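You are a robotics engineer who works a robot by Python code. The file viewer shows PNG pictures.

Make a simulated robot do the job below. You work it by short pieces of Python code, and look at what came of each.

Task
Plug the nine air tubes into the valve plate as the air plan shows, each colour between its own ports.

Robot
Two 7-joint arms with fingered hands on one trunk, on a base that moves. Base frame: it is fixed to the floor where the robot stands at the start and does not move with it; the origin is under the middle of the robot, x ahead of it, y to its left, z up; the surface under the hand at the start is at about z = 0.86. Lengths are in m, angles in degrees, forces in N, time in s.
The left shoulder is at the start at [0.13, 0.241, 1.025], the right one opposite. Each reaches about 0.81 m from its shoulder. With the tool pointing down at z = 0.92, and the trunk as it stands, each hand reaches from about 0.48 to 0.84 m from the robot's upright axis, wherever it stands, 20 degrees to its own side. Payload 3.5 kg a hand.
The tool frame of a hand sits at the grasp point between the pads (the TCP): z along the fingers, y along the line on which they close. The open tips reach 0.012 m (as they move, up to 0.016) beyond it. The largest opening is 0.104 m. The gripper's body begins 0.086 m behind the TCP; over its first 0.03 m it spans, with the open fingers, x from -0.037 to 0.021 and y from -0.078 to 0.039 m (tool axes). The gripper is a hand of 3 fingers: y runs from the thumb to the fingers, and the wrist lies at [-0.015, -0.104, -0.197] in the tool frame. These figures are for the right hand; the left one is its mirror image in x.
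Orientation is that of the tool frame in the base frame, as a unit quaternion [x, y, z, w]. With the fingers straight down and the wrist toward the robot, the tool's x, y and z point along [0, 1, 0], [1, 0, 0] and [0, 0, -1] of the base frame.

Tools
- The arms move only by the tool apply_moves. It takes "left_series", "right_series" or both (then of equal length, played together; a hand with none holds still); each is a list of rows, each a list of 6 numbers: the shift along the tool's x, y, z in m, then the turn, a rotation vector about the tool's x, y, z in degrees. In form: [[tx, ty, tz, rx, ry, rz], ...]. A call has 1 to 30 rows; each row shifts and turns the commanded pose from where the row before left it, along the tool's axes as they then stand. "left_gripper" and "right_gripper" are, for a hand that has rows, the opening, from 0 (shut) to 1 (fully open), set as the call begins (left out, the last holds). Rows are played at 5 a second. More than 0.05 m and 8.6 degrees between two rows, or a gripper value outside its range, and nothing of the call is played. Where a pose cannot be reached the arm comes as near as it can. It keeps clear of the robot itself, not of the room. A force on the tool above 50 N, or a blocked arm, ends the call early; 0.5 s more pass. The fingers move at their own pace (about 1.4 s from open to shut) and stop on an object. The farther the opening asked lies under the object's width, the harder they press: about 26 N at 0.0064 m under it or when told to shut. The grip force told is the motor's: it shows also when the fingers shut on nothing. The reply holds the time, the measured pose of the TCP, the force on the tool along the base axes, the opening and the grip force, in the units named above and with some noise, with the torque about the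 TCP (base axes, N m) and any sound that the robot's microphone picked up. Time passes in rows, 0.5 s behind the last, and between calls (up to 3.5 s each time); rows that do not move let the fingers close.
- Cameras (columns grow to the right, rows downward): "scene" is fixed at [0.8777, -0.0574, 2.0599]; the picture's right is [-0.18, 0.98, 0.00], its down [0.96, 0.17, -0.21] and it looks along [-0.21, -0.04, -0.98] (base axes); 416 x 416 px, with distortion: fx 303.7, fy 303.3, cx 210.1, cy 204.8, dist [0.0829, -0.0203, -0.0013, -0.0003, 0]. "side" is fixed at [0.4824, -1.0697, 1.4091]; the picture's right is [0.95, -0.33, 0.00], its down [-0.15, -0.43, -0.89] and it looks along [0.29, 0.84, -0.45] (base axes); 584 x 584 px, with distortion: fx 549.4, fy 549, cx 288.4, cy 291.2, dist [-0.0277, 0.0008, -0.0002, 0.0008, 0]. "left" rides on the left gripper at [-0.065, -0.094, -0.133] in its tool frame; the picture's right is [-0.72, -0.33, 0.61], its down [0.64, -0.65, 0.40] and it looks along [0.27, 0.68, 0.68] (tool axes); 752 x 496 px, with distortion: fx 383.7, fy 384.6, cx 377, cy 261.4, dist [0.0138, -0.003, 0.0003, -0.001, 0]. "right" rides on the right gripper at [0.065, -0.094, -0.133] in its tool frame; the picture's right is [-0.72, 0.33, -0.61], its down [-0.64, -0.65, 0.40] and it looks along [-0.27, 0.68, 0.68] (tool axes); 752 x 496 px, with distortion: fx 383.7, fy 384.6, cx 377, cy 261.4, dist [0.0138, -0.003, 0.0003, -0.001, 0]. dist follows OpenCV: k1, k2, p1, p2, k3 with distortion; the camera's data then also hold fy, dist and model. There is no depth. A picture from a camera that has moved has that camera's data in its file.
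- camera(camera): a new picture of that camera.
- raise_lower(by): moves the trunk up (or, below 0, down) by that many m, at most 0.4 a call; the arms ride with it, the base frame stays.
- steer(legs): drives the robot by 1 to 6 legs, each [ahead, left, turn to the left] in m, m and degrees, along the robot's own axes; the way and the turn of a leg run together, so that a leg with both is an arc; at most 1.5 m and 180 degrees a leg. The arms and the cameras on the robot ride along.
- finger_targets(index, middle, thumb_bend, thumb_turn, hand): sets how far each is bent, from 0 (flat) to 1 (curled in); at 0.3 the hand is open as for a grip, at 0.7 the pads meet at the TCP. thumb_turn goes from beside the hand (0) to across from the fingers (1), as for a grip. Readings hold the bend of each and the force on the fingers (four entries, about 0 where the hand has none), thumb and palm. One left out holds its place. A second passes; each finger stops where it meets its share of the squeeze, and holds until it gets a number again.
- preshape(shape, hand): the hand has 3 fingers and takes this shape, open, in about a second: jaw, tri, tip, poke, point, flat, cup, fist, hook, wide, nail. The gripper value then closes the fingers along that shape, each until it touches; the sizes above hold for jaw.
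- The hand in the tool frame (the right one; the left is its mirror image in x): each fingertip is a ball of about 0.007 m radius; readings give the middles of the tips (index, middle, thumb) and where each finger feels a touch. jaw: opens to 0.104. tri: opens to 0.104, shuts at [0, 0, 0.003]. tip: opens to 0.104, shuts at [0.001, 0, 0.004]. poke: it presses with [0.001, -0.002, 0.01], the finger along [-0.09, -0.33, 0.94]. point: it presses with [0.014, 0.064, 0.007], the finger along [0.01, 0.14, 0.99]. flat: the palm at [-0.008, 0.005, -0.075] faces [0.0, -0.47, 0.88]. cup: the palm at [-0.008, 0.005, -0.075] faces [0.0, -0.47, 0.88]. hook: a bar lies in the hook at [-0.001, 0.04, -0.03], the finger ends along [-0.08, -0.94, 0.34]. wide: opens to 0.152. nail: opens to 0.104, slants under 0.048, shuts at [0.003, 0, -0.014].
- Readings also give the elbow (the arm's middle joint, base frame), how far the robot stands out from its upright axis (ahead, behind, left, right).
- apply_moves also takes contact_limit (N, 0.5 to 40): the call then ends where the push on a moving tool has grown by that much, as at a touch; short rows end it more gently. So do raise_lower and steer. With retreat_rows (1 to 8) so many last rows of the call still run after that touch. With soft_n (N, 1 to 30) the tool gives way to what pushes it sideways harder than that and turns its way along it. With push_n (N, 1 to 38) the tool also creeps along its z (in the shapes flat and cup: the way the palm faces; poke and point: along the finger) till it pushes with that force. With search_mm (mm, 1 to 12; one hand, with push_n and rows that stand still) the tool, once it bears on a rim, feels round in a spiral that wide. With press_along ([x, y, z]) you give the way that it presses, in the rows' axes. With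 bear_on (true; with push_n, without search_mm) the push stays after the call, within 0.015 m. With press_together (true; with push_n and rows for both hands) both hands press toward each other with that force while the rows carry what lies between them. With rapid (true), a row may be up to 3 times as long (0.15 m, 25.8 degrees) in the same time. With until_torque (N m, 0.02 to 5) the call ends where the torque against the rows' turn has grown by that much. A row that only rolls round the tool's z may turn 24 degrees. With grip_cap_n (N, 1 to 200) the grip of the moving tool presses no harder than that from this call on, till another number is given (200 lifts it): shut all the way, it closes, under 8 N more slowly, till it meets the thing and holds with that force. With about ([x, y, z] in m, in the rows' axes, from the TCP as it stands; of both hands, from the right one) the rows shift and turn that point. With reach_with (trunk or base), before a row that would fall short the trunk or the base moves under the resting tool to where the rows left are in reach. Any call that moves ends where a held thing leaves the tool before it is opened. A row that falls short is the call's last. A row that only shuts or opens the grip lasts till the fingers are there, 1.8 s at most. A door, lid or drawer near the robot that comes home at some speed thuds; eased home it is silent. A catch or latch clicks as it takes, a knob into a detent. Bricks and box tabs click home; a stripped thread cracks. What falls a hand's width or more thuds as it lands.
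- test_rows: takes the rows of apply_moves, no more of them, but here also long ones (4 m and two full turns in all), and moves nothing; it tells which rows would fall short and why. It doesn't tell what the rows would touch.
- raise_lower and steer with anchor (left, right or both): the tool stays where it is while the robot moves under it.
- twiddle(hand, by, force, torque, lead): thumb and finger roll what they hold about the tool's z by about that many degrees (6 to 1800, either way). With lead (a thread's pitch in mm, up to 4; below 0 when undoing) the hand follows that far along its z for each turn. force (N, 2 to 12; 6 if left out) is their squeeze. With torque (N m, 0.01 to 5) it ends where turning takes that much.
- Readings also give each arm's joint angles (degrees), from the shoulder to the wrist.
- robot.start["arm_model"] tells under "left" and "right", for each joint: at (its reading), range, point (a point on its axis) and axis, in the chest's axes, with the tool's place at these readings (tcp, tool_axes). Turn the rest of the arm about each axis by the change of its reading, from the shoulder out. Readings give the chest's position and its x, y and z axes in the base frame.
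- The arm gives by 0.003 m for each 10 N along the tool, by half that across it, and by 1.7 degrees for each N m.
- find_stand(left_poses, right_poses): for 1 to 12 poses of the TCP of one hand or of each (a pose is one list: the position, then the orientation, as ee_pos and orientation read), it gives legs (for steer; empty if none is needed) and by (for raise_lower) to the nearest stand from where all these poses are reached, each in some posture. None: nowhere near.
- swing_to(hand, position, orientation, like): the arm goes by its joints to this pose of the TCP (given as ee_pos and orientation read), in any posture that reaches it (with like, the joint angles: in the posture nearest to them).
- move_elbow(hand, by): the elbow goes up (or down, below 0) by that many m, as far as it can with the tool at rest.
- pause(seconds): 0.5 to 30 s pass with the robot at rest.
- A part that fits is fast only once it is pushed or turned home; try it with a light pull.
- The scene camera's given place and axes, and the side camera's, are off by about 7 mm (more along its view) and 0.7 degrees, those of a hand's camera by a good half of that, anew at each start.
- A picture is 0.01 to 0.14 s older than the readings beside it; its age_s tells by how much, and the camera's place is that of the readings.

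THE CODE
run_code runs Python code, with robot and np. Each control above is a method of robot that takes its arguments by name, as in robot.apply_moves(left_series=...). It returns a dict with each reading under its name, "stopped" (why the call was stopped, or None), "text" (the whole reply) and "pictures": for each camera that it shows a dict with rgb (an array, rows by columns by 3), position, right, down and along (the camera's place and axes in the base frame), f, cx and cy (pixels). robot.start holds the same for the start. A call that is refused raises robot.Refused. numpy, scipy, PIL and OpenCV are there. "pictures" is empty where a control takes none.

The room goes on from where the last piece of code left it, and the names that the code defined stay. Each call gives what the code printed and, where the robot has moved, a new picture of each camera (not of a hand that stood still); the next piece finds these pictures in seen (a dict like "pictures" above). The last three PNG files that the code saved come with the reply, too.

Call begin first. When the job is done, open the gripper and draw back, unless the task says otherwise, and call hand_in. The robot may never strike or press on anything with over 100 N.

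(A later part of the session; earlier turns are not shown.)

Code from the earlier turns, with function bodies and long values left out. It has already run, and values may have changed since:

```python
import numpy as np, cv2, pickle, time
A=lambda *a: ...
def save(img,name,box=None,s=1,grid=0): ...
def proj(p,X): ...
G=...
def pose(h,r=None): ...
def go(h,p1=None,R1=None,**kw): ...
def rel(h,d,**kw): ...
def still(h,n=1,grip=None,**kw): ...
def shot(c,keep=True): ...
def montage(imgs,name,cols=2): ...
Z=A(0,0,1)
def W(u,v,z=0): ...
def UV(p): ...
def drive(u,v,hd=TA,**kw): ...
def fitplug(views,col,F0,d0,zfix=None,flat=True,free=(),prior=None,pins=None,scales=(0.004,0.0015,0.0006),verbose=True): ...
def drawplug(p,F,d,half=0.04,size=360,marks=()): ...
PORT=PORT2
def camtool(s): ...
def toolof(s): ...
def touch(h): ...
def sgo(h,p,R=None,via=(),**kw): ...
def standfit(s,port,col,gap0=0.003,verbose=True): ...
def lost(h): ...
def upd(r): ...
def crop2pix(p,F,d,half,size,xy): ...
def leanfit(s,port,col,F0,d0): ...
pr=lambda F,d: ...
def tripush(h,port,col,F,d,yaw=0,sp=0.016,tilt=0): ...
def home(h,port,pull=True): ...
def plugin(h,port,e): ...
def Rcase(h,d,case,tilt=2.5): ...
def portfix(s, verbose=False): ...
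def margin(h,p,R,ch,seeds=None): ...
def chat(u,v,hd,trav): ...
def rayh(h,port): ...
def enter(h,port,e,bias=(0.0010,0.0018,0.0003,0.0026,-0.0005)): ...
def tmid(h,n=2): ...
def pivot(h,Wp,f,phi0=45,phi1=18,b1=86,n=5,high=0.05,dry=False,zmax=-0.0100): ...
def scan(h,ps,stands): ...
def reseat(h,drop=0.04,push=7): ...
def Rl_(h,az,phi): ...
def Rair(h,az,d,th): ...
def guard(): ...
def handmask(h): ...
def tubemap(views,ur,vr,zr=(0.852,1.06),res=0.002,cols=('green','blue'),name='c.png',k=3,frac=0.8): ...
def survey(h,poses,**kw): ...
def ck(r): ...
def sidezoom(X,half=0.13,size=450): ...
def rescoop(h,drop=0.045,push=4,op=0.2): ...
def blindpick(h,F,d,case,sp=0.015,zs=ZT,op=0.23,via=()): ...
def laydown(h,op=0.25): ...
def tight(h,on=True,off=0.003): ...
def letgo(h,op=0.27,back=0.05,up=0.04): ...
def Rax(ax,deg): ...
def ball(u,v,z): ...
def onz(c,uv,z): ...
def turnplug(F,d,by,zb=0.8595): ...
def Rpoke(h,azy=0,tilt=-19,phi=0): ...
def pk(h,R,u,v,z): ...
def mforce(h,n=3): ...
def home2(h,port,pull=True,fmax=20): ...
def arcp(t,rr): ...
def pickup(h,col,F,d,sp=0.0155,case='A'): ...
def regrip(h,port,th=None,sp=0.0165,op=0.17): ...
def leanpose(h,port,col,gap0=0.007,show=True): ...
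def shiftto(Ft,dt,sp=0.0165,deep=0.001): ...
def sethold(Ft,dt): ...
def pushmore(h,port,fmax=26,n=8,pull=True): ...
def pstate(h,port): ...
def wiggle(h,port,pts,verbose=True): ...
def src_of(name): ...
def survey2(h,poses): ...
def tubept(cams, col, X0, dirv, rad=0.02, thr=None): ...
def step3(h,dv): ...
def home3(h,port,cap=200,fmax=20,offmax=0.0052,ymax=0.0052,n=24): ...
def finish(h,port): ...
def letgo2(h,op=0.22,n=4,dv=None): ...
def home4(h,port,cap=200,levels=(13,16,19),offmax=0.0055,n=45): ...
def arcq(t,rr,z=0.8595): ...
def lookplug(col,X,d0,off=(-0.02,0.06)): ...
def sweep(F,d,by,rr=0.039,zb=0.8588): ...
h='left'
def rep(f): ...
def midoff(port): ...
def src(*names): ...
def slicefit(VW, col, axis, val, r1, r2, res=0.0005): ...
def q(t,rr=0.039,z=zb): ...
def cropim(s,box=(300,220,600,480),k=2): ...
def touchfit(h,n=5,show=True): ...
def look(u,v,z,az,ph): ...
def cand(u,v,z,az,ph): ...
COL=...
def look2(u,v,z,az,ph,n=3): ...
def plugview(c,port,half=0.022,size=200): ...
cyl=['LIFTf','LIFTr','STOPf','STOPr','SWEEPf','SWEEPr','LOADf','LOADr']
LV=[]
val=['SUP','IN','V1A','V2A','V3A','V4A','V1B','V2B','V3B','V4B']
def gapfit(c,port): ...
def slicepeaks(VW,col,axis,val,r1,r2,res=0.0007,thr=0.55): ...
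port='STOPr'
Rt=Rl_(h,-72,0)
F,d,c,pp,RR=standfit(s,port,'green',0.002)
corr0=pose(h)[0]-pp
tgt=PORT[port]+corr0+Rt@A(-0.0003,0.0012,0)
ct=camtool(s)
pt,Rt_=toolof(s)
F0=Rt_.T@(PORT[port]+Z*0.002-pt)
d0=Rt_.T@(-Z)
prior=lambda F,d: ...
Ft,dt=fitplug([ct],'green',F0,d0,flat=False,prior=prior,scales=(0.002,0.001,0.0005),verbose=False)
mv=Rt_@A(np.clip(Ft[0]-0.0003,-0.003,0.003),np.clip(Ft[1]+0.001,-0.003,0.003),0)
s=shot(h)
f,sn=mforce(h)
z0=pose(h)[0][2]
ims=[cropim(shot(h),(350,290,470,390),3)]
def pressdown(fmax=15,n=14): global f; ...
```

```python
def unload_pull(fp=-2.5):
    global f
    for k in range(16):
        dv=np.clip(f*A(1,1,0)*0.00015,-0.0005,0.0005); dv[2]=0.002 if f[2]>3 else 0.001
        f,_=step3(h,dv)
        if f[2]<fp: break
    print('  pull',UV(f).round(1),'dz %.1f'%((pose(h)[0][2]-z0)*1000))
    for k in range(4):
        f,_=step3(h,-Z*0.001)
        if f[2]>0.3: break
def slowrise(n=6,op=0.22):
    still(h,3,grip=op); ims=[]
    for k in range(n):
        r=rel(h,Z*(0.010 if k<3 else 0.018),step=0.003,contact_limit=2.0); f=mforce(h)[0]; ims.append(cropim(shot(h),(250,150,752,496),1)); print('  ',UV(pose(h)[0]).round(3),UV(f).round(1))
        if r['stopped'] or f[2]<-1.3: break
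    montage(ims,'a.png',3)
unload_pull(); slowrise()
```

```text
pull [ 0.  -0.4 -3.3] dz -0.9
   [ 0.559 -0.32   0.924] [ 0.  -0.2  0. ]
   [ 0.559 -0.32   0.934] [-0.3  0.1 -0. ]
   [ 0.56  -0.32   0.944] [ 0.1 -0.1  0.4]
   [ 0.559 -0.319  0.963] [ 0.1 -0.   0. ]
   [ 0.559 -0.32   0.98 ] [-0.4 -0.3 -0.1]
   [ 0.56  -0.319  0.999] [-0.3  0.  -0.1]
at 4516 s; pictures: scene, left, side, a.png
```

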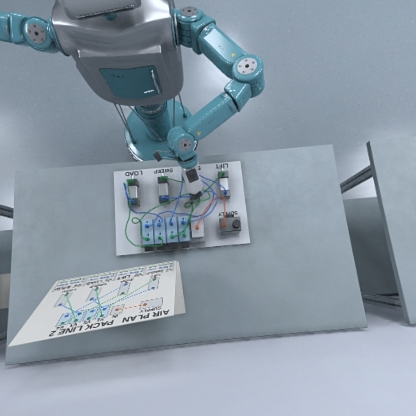

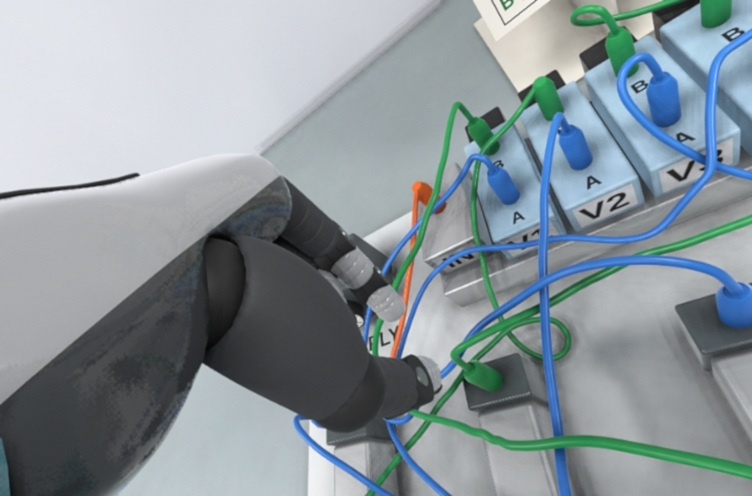

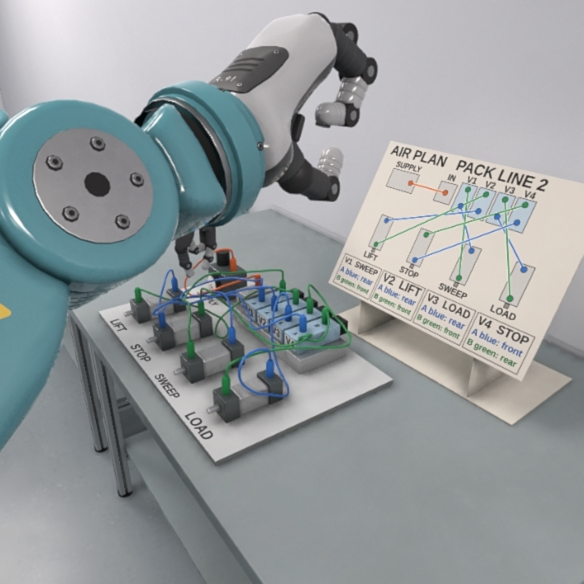

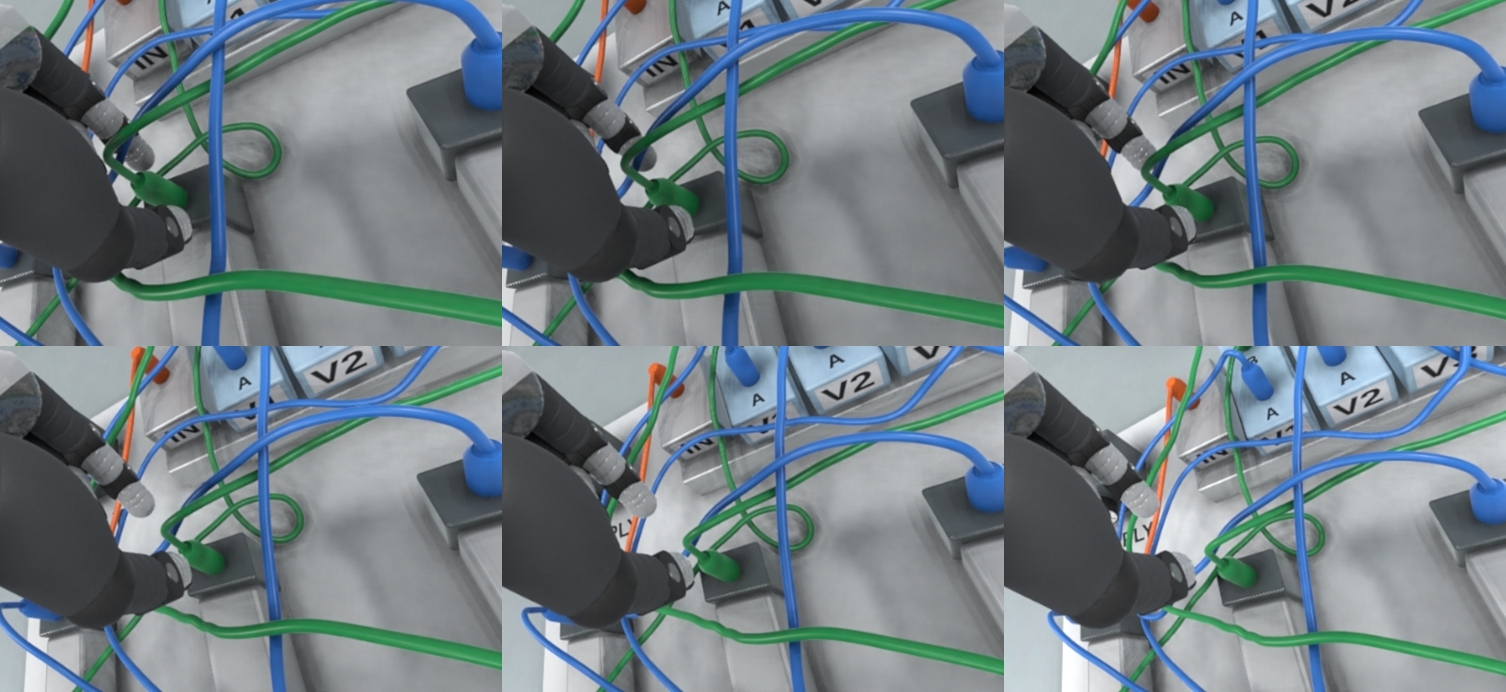

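```python
rel(h,Z*0.06,step=0.01,contact_limit=2)
port='LIFTr'
VW=survey2(h,[(0.56,-0.20,1.05,-72,0),(0.57,-0.17,1.05,-160,10),(0.559,-0.198,1.03,-120,0)])
for col in ('orange','blue','green'):
    for v in (-0.25,-0.235,-0.22,-0.205):
        print(col,v,slicepeaks(VW,col,'v',v,(0.50,0.64),(0.895,1.02),thr=0.55))
for u in (0.575,0.59,0.61,0.63): print('orange u',u,slicepeaks(VW,'orange','u',u,(-0.29,-0.17),(0.88,1.02),thr=0.55))
ims=[]
for c in VW:
    x,y=proj(c,(PORT[port]+Z*0.03)[None])[0].astype(int); im=cv2.copyMakeBorder(c['rgb'],150,150,150,150,cv2.BORDER_CONSTANT)[y+30:y+270,x+30:x+270]
    ims.append(cv2.resize(im,None,fx=2,fy=2,interpolation=cv2.INTER_CUBIC))
montage(ims,'a.png',3)
```

```text
orange -0.25 [(0.584, 0.907, 0.73)]
orange -0.235 []
orange -0.22 [(0.571, 0.917, 0.56), (0.572, 0.916, 0.57), (0.573, 0.914, 0.56)]
orange -0.205 []
blue -0.25 [(0.506, 0.922, 0.9), (0.545, 0.912, 0.96), (0.578, 0.902, 0.62), (0.617, 0.929, 0.8)]
blue -0.235 [(0.523, 0.944, 0.95), (0.564, 0.91, 0.88), (0.588, 0.918, 0.76)]
blue -0.22 [(0.536, 0.954, 0.96)]
blue -0.205 [(0.558, 0.922, 0.98)]
green -0.25 [(0.523, 0.911, 0.56)]
green -0.235 [(0.51, 0.918, 0.84)]
green -0.22 []
green -0.205 []
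orange u 0.575 [(-0.241, 0.909, 0.66), (-0.214, 0.919, 0.79)]
orange u 0.59 [(-0.256, 0.911, 0.75), (-0.209, 0.937, 0.83)]
orange u 0.61 [(-0.274, 0.921, 0.78), (-0.211, 0.955, 0.87)]
orange u 0.63 [(-0.289, 0.932, 0.79)]
at 4526 s; pictures: scene, left, side, a.png
```

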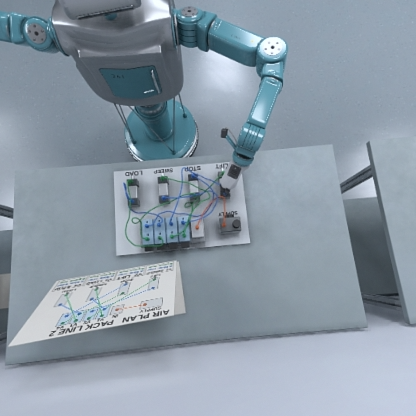

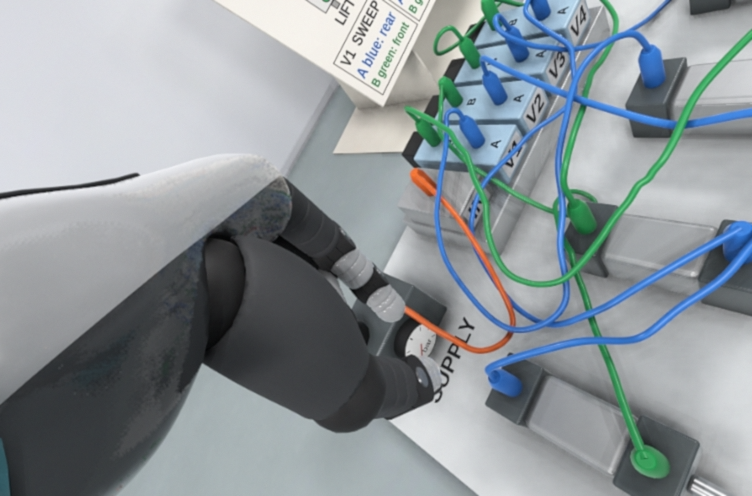

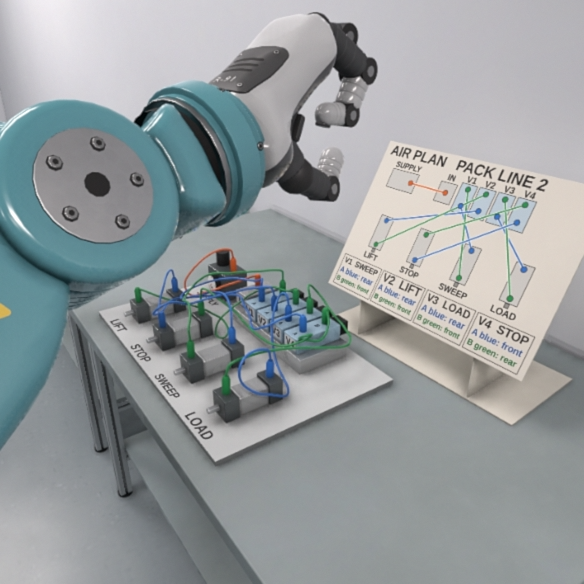

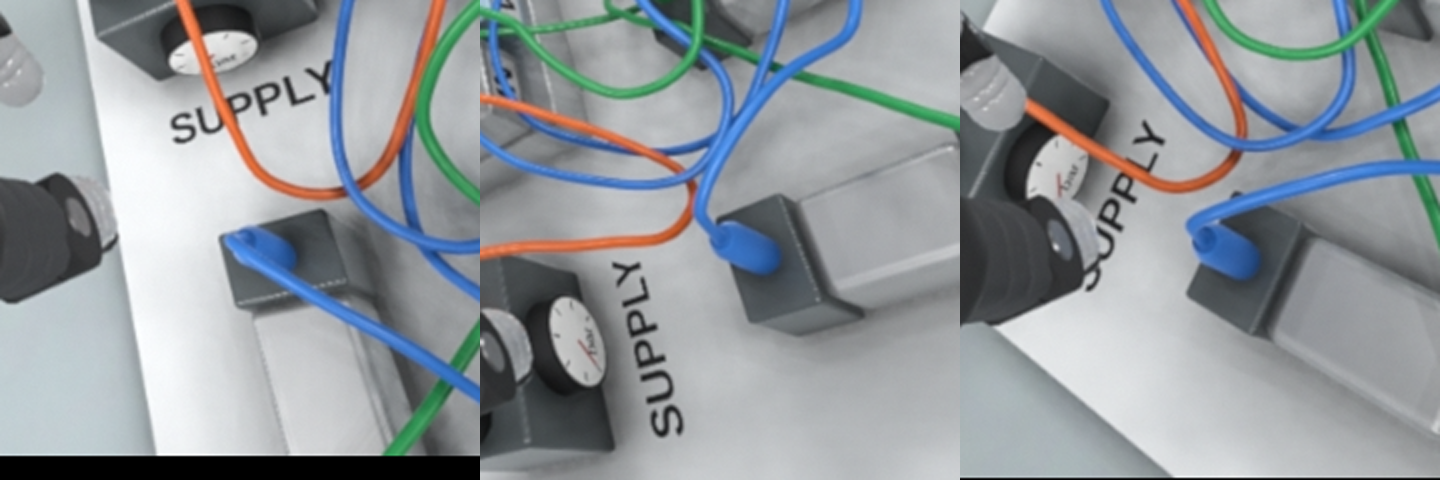

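```python
def reseat_approach(port,az,dzs=(0.055,0.038,0.0175)):
    global f,z0
    Rt=Rl_(h,az,0); col=COL[port]
    sgo(h,PORT[port]+Z*0.085,Rt,via=[(PORT[port]+Z*0.12,Rt)],step=0.012,grip=0.24); still(h,2)
    s=shot(h); F,d,c,pp,RR=standfit(s,port,col,0.001); corr0=pose(h)[0]-pp
    tgt=PORT[port]+corr0+Rt@A(0,0.0005,0); ims=[]
    for dz in dzs:
        r=go(h,tgt+Z*dz,Rt,step=0.003,contact_limit=3); f=mforce(h)[0]; s=shot(h); ims.append(cropim(s,(300,220,560,460),1.5))
        print(r['stopped'],UV(f).round(1),(UV(pose(h)[0]-PORT[port])*1000).round(1),G['st'][h+'_finger forces'])
        if r['stopped']: montage(ims,'a.png',4); return False
    ct=camtool(s); pt,Rt_=toolof(s); F0=Rt_.T@(PORT[port]+Z*0.001-pt); d0=Rt_.T@(-Z)
    prior=lambda F,d:np.r_[(F-F0)[2]/0.001,(F-F0)[:2]/0.003,(d-d0)[:2]/0.02]
    Ft,dt=fitplug([ct],col,F0,d0,flat=False,prior=prior,scales=(0.002,0.001,0.0005),verbose=False); print((F0*1000).round(1),(Ft*1000).round(1))
    ims.append(cv2.resize(drawplug(ct,Ft,dt,0.035,400),(390,360))); montage(ims,'a.png',4)
    G['mv']=Rt_@A(np.clip(Ft[0]+0.0003,-0.003,0.003),np.clip(Ft[1]+0.0015,-0.003,0.003),0); print('mv',G['mv']*1000); return True
ok=reseat_approach('LIFTr',-86)
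```

```text
standing: gap -3.1 mm xy [-0.2 -0.3] lean [-1.7 -1.6]
None [ 0.3 -0.  -0. ] [ 2.7  1.5 55.6] [0.0, 0.0, 0.0, 0.0, 0.0, 0.1]
None [-0.1 -0.1 -0.2] [-0.4  1.  37. ] [0.1, 0.0, 0.1, 0.0, 0.1, 0.1]
None [ 0.  -0.   0.2] [ 0.4 -3.4 17.8] [0.0, 0.0, 0.0, 0.1, 0.0, 0.1]
[ 2.9 -0.3 16.9] [-1.2 -4.8 14.2]
mv [-2.5244 -1.8575 -0.0112]
at 4537 s; pictures: scene, left, side, a.png
```

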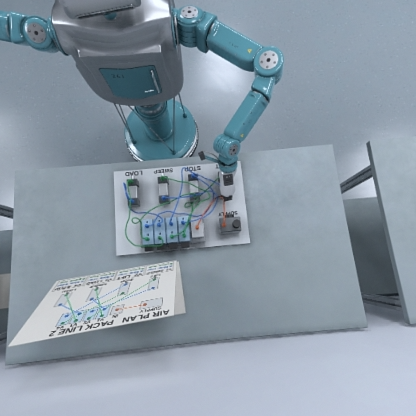

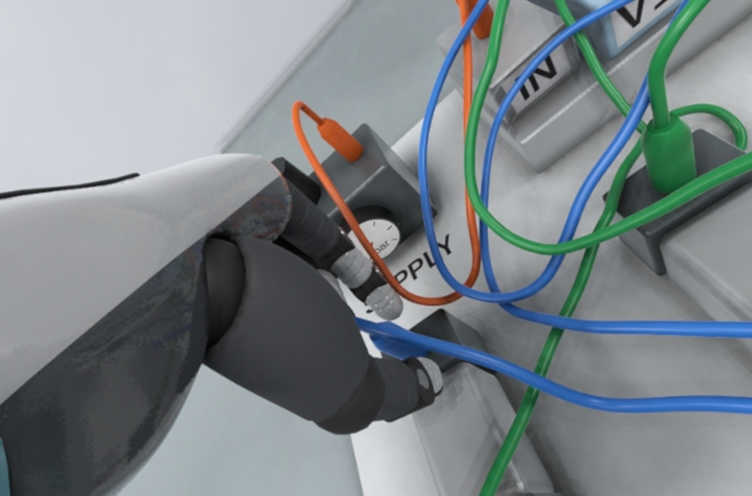

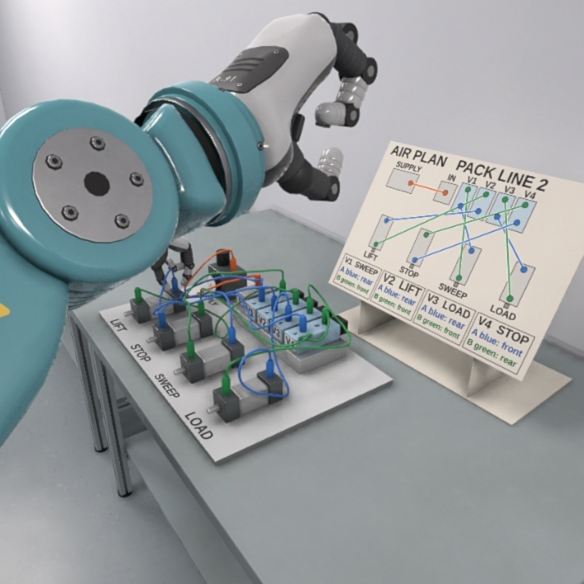

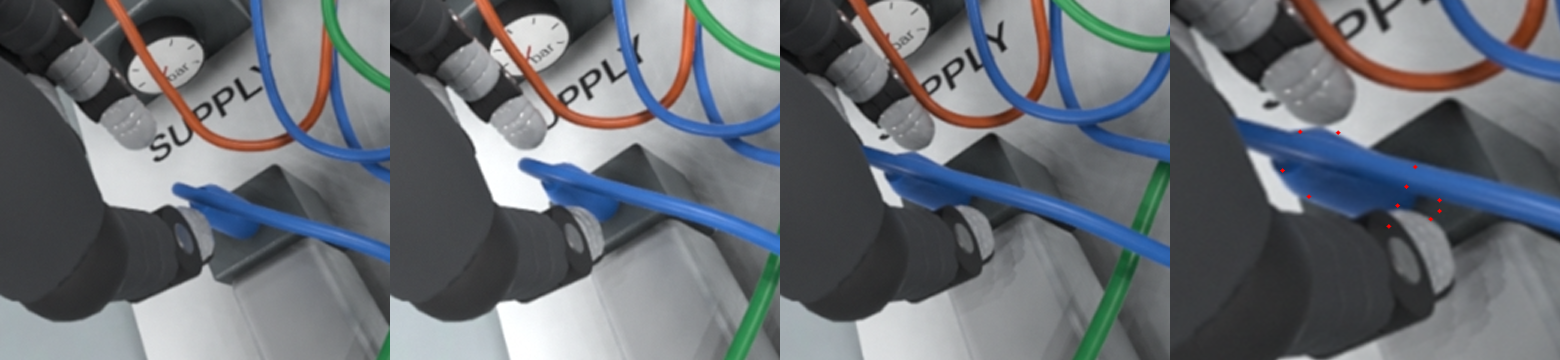

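```python
Rt=pose(h)[1]; rel(h,Rt@A(0.002,-0.0012,0),step=0.001); still(h,2)
still(h,6,grip=0.0,grip_cap_n=5); touch(h); still(h,1); touch(h); print(UV(mforce(h)[0]),(UV(pose(h)[0]-PORT[port])*1000).round(1))
s=shot(h); save(cropim(s,(320,250,500,420),3),'a.png')
```

```text
w 0.0093 ff [5.7, 0.0, 0.0, 0.0, 4.1] F [2.0, 0.8, 0.0] tips [[-1.3, 12.0, 4.0], [0.3, -12.6, 2.5]] touch [[-0.2, 6.6, 3.9], None, [0.1, -5.6, 1.4]]
  w 0.0093 ff [5.7, 0.0, 0.0, 0.1, 4.0] F [0.5, 0.9, -0.6] tips [[-1.3, 12.0, 4.0], [0.3, -12.6, 2.5]] touch [[0.1, 6.8, 4.3], None, [0.8, -6.0, 1.6]]
[ 1.3728 -0.2134  0.51  ] [-0.3  0.  17.4]
at 4542 s; pictures: scene, left, side, a.png
```

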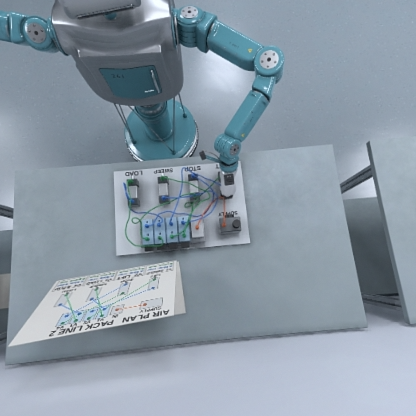

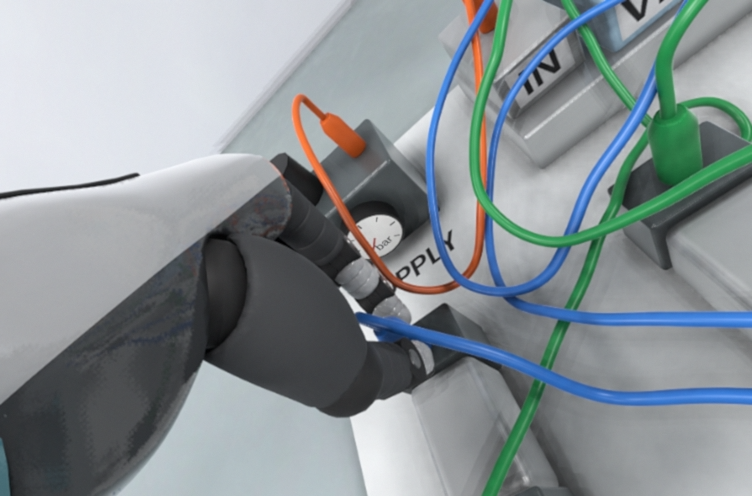

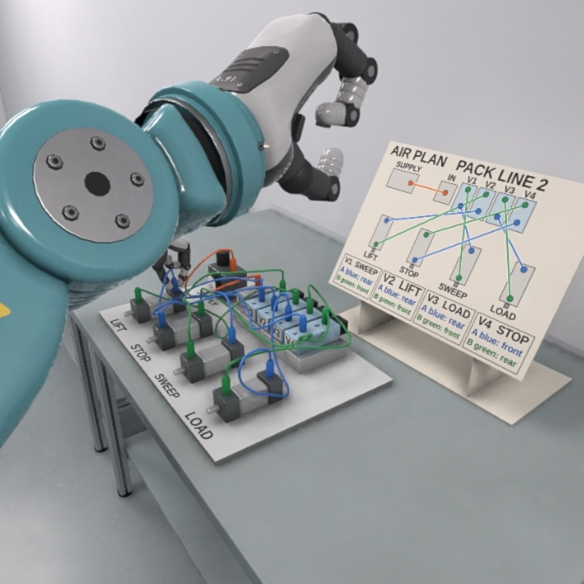

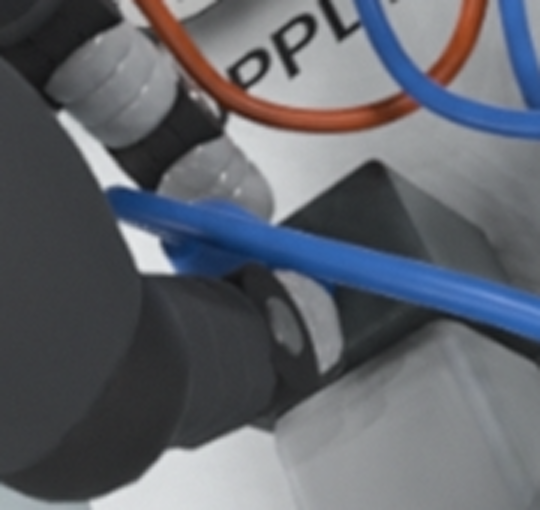

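```python
still(h,3,grip=0.0,grip_cap_n=22); touch(h); f,sn=mforce(h); z0=pose(h)[0][2]
sn=pressdown(14.5,n=16)
unload_pull(); slowrise()
```

```text
w 0.0067 ff [8.9, 0.0, 0.1, 0.0, 8.1] F [1.2, -0.3, 1.0] tips [[-2.4, 11.5, 3.8], [-0.8, -11.7, 3.0]] touch [[0.6, 7.5, 3.4], None, [0.8, -6.0, 3.0]]
  F [ 1.1 -0.3  0.8] dz 0.0 [[0.0005, 0.0075, 0.0046], None, [0.0003, -0.0054, 0.0031]] 
  F [2.4 0.4 1.6] dz -1.0 [[0.0003, 0.0064, 0.0039], None, [0.0004, -0.0053, 0.0025]] 
  F [ 1.1 -1.3  3.1] dz -1.2 [[-0.0008, 0.0072, 0.0044], None, [0.0005, -0.0049, 0.0016]] 
  F [ 0.9 -0.6  5.6] dz -0.4 [[-0.0006, 0.007, 0.0037], None, [0.0011, -0.0046, 0.002]] 
  F [ 0.3 -0.2  5.1] dz -0.4 [[-0.0002, 0.0072, 0.004], None, [0.0013, -0.0047, 0.0014]] 
  F [-0.4 -0.9  7.3] dz -0.6 [[0.0004, 0.0069, 0.005], None, [0.0008, -0.0052, 0.0018]] 
  F [ 0.5 -1.   8.5] dz -2.2 [[-0.0002, 0.0065, 0.0041], None, [0.0006, -0.0046, 0.0027]] 
  F [ 0.5 -1.3  8.5] dz -2.3 [[0.0002, 0.0074, 0.0039], None, [0.0019, -0.0048, 0.0026]] 
  F [ 0.6 -1.   9.6] dz -2.5 [[-0.0005, 0.0073, 0.0043], None, [0.0011, -0.0057, 0.002]] 
  F [-0.8  0.7 11.6] dz -2.1 [[-0.0002, 0.0076, 0.0038], None, [0.0007, -0.0061, 0.0018]] 
  F [-2.2 -0.2 13. ] dz -2.3 [[0.0002, 0.007, 0.0039], None, [0.0011, -0.0066, 0.0027]] 
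  F [-1.2  0.2 14.4] dz -2.4 [[0.0003, 0.0072, 0.0044], None, [0.0009, -0.0059, 0.0014]] 
  F [-1.3  0.5 15.3] dz -2.6 [[-0.0004, 0.0063, 0.0037], None, [0.0004, -0.0054, 0.0022]] 
STOPPED: stopped in row 2 (left hand): the held thing left the tool; the commanded pose is now the measured one
Traceback (most recent call last):
  File "code446", line 3, in <module>
    unload_pull(); slowrise()
    ~~~~~~~~~~~^^
  File "code442", line 5, in unload_pull
    f,_=step3(h,dv)
        ~~~~~^^^^^^
KeyError: 'left_mean force'
at 4565 s; pictures: scene, left, side
```

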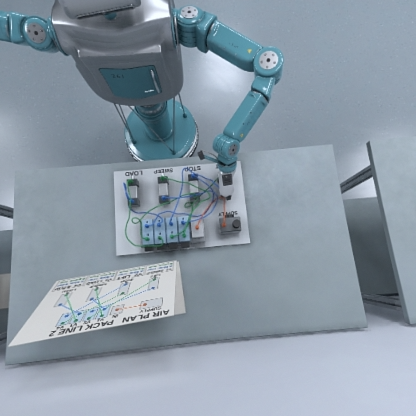

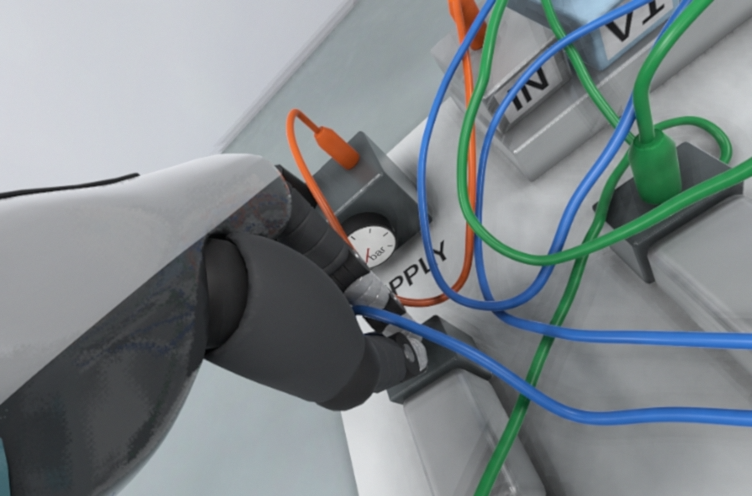

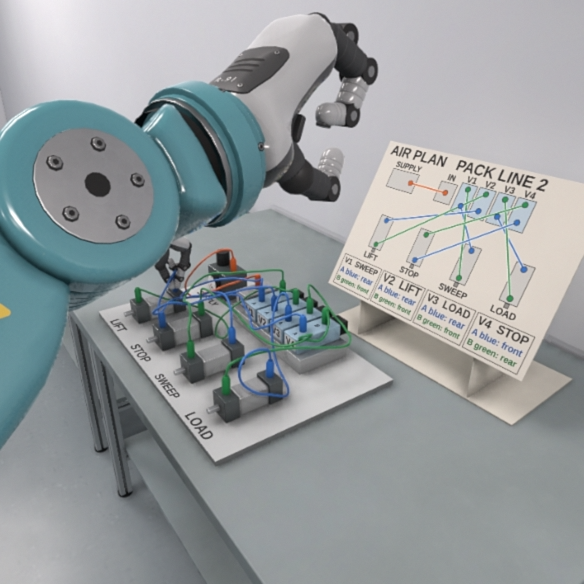

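```python
touch(h); print((UV(pose(h)[0]-PORT[port])*1000).round(1),UV(mforce(h)[0]))
still(h,4,grip=0.24); touch(h); s=shot(h); save(cropim(s,(300,220,560,460),2),'b.png')
slowrise(op=0.24)
```

```text
w 0.0 ff [0.0, 0.1, 0.1, 0.1, 0.0] F [1.6, -3.4, 0.9] tips [[-1.8, 1.2, 2.6], [1.2, -9.6, 2.3]] touch None
[-0.2 -7.9 21.5] [-2.4347 -4.3797  1.31  ]
  w 0.0271 ff [0.0, 0.0, 0.0, 0.1, 0.1] F [0.9, -1.7, 4.0] tips [[-0.2, 19.4, 3.9], [-0.5, -20.3, 3.1]] touch None
   [ 0.559 -0.206  0.929] [-0.2 -0.1 -0.3]
   [ 0.559 -0.207  0.941] [0.2 0.  0.1]
   [ 0.559 -0.205  0.95 ] [-0.  -0.3 -0.1]
   [ 0.56  -0.206  0.969] [-0.2 -0.2  0. ]
   [ 0.56  -0.205  0.986] [-0.4 -0.2  0.2]
   [ 0.56  -0.206  1.004] [-0.1  0.1 -0.2]
at 4583 s; pictures: scene, left, side, b.png, a.png
```

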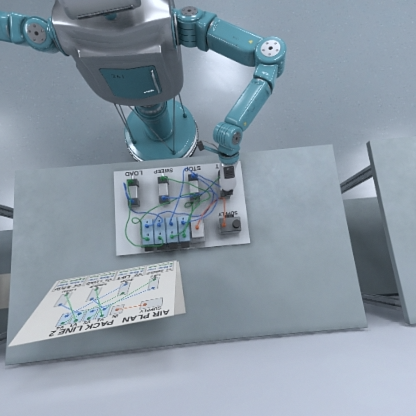

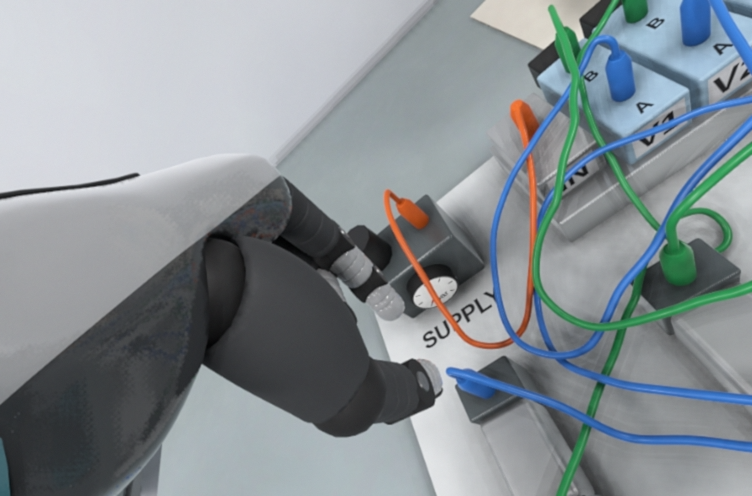

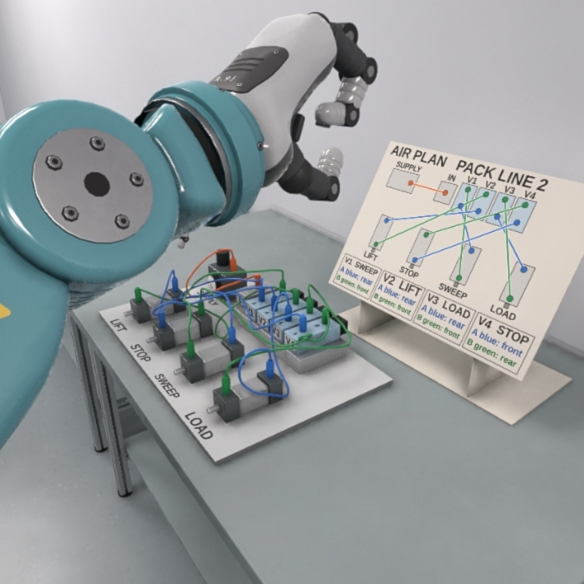

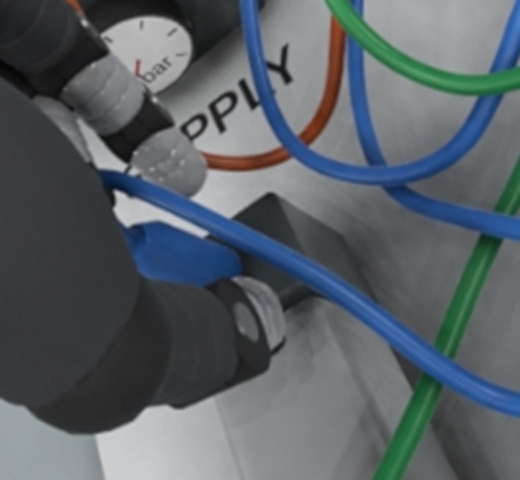

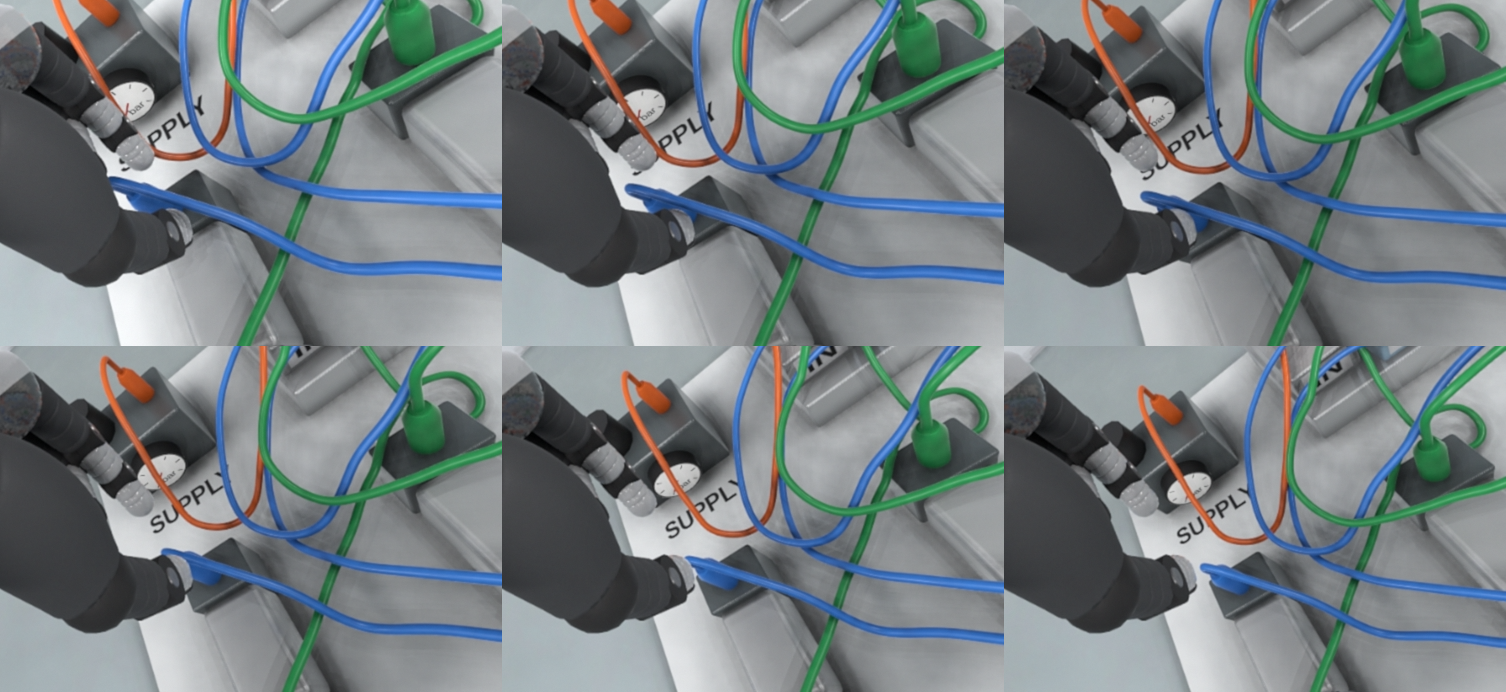

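```python
rel(h,Z*0.09,step=0.015,contact_limit=2)
upd(robot.preshape(shape='nail',hand=h)); still(h,2,grip=0.17)
sgo(h,W(0.48,-0.30,1.12),Rl_(h,-120,55),step=0.025,ang=6)
drive(-0.16,-0.60)
LV1=LV; LV=[]
sgo(h,W(0.35,-0.30,1.05),Rl_(h,-135,70),step=0.02,ang=6)
look2(0.36,-0.28,0.935,-135,76)
look2(0.36,-0.38,0.935,-135,76)
look2(0.36,-0.47,0.935,-135,76)
montage([plugview(c,p_,half=0.02,size=180) for c in LV for p_ in cyl],'a.png',8)
montage([plugview(LV[1],p_,half=0.02,size=360) for p_ in ('LIFTr','STOPr','LOADf','SWEEPf')],'b.png',4)
for p_ in cyl:
    g=[gapfit(c,p_) for c in LV]; print(p_.ljust(7),' '.join('  -- ' if x is None else '%5.1f'%x for x in g))
```

```text
base [-0.1589 -0.5987] 15.4
left hand would fall short: row 3 (row 3: joint 4 at its end (1 is at the shoulder); short by 0.021 m and 4.0 degrees; the last pose is in reach with the trunk moved by 0.05 m; with reach_with the robot looks for a place from which the rows are in reach)
left fingertips at the last pose, as now bent (base frame): [[0.424, -0.216, 1.052], [0.394, -0.23, 1.075], [0.395, -0.2, 1.053]]
Traceback (most recent call last):
  File "code448", line 6, in <module>
    sgo(h,W(0.35,-0.30,1.05),Rl_(h,-135,70),step=0.02,ang=6)
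    ~~~^^^^^^^^^^^^^^^^^^^^^^^^^^^^^^^^^^^^^^^^^^^^^^^^^^^^^
RuntimeError: reach
at 4595 s; pictures: scene, right, left, side
```

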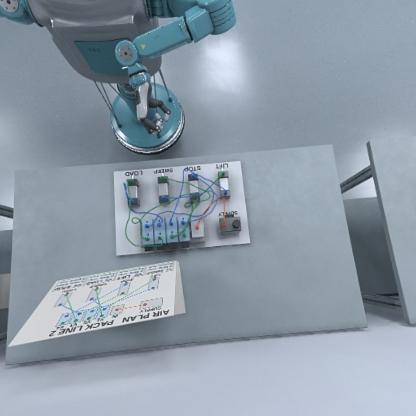

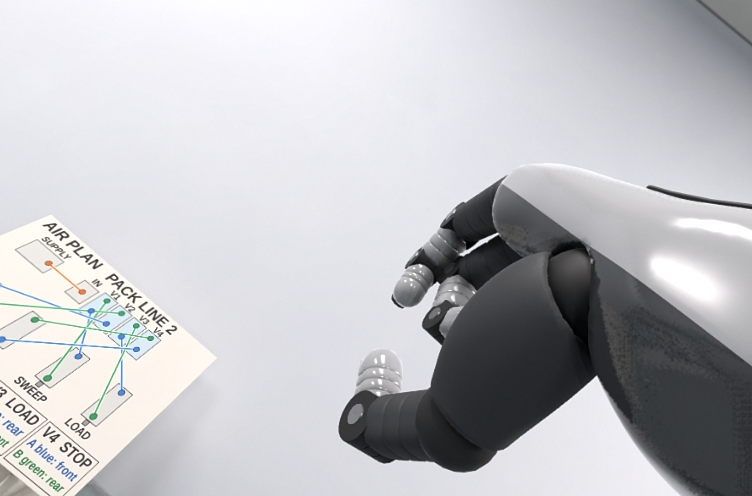

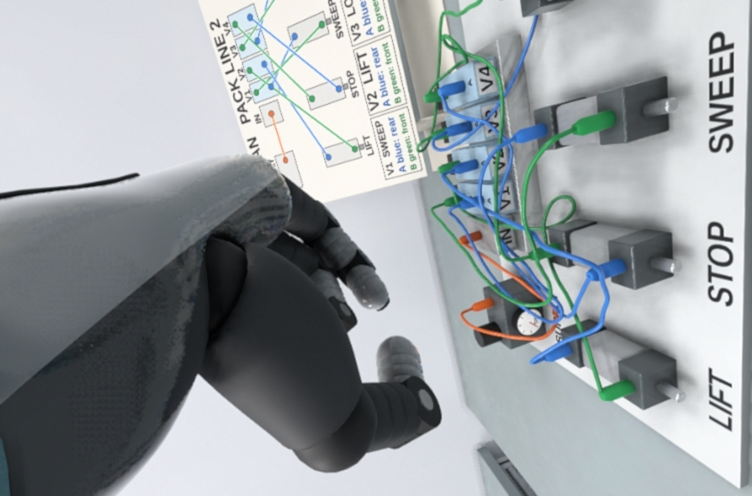

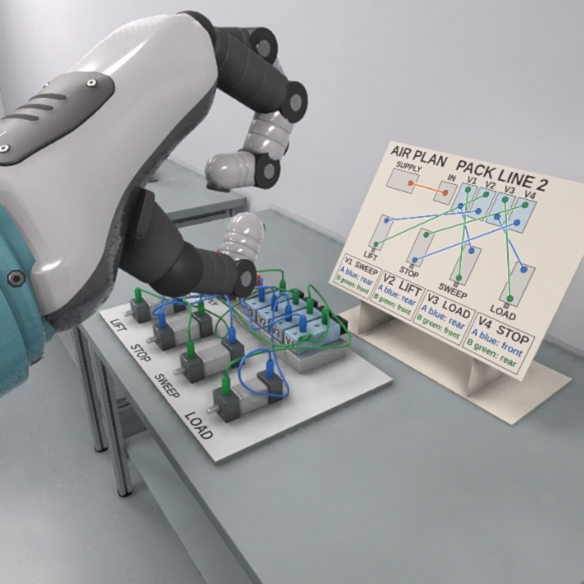

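```python
sgo(h,W(0.36,-0.42,0.97),Rl_(h,-130,62),step=0.02,ang=6)
look2(0.36,-0.47,0.935,-135,76)
look2(0.36,-0.38,0.935,-135,76)
look2(0.36,-0.28,0.935,-135,76)
montage([plugview(c,p_,half=0.02,size=180) for c in LV for p_ in cyl],'a.png',8)
montage([plugview(LV[1],p_,half=0.02,size=360) for p_ in ('LIFTr','STOPr','LOADf','SWEEPf')],'b.png',4)
for p_ in cyl:
    g=[gapfit(c,p_) for c in LV]; print(p_.ljust(7),' '.join('  -- ' if x is None else '%5.1f'%x for x in g))
```

```text
0 cam [ 0.198 -0.506  0.91 ] [-0.23 -0.22  0.17]
1 cam [ 0.197 -0.416  0.91 ] [ 0.1  -0.09 -0.29]
2 cam [ 0.198 -0.316  0.909] [0.25 0.09 0.18]
LIFTf     --    --    0.2
LIFTr     --    0.9   0.5
STOPf    -0.3   1.0   0.2
STOPr    -0.4   0.9  -0.5
SWEEPf   -0.5   0.5  -0.1
SWEEPr   -0.5   1.0   0.2
LOADf    -0.5   1.1   -- 
LOADr    -0.9   0.6   --
at 4607 s; pictures: scene, left, side, a.png, b.png
```

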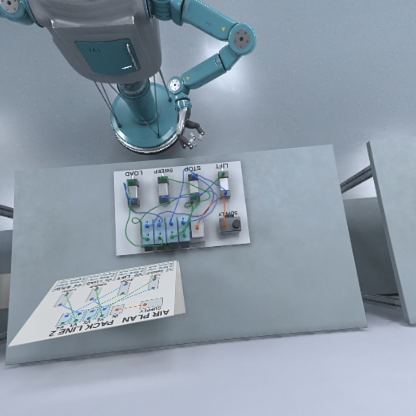

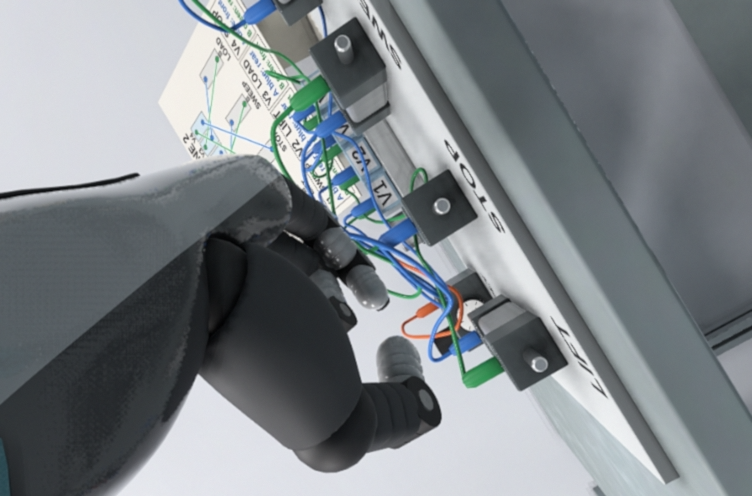

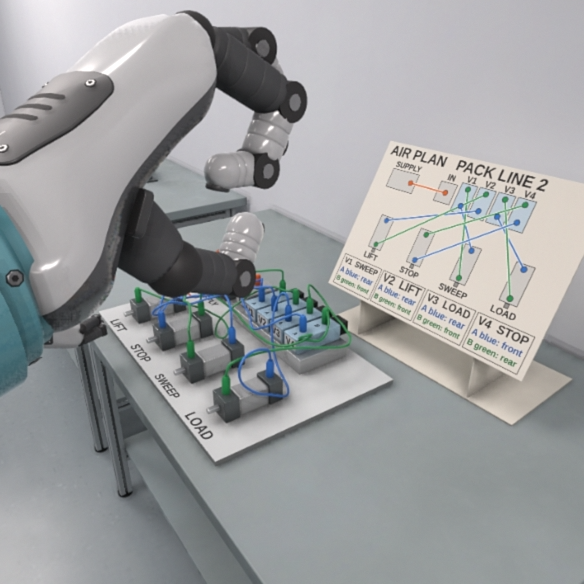

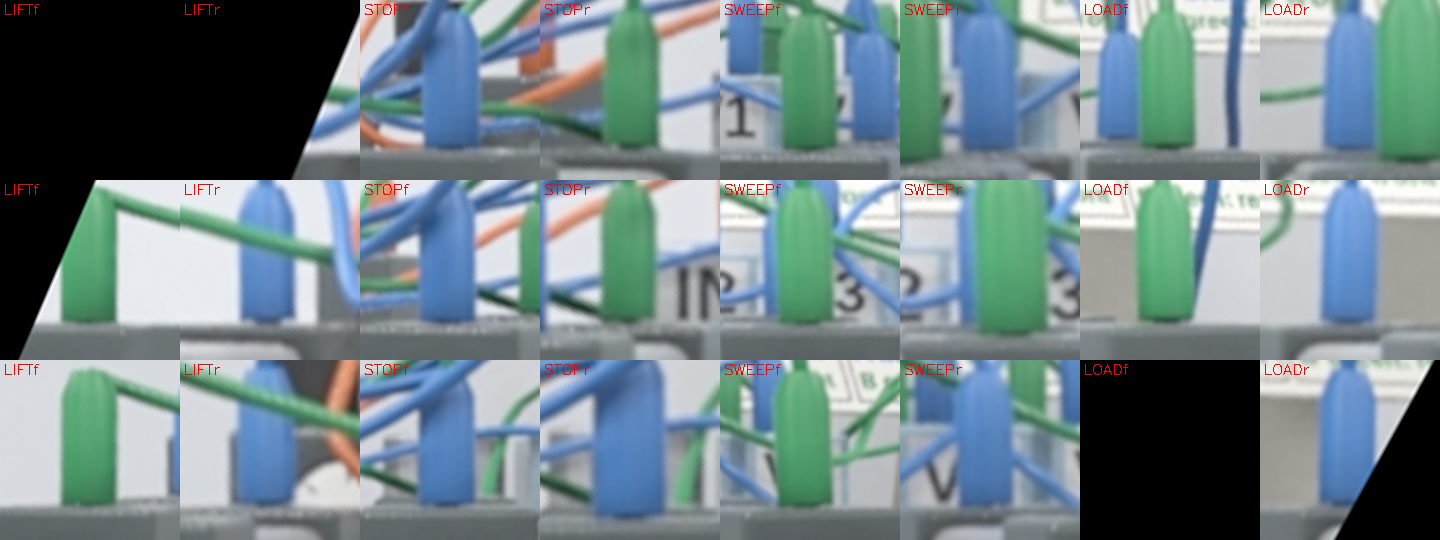

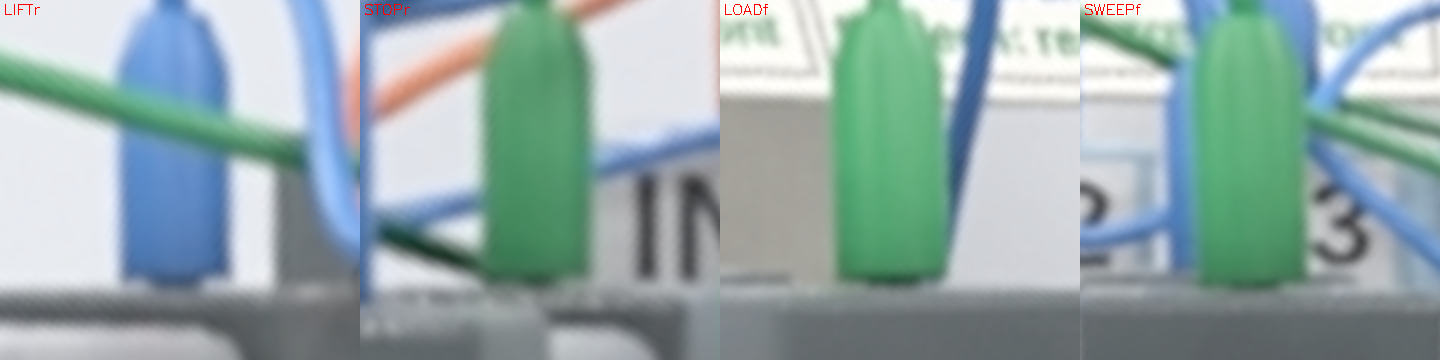

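```python
sgo(h,W(0.37,-0.42,0.99),Rl_(h,-125,60),step=0.02,ang=6)
sgo(h,W(0.39,-0.42,1.10),Rl_(h,-120,55),step=0.02,ang=6)
drive(0.04,-0.58)
LV2=LV; LV=[]
look2(0.64,-0.50,1.05,-110,62)
look2(0.65,-0.42,1.05,-115,62)
look2(0.66,-0.33,1.05,-115,60)
drive(0.04,-0.45)
look2(0.66,-0.22,1.05,-125,60)
montage([plugview(c,p_,half=0.022,size=150) for c in LV for p_ in val],'a.png',10)
for p_ in val:
    g=[gapfit(c,p_) for c in LV]; print(p_.ljust(7),' '.join('  -- ' if x is None else '%5.1f'%x for x in g))
save(np.ascontiguousarray(np.rot90(LV[1]['rgb'],-1)),'b.png')
```

```text
base [ 0.046  -0.5798] 15.6
0 cam [ 0.505 -0.603  1.059] [-0.08  0.09  0.08]
  off target left 0.0043 0.1
1 cam [ 0.512 -0.51   1.057] [ 0.1  -0.19 -0.04]
2 cam [ 0.518 -0.421  1.064] [-0.03 -0.15  0.  ]
base [ 0.0356 -0.4539] 15.6
3 cam [ 0.508 -0.286  1.064] [-0.21 -0.16 -0.02]
SUP       --    --    0.8   1.3
IN        2.0   0.4   1.0   1.6
V1A       1.2   0.6   3.9   -- 
V2A       1.1   0.8   3.2   -- 
V3A       1.4   3.3   --    -- 
V4A       3.2   2.2   --    -- 
V1B       1.8   0.4   1.9   -- 
V2B       1.3   0.2   1.3   -- 
V3B       1.7   0.1   --    -- 
V4B       1.2   1.0   --    --
at 4627 s; pictures: scene, right, left, side, a.png, b.png
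```

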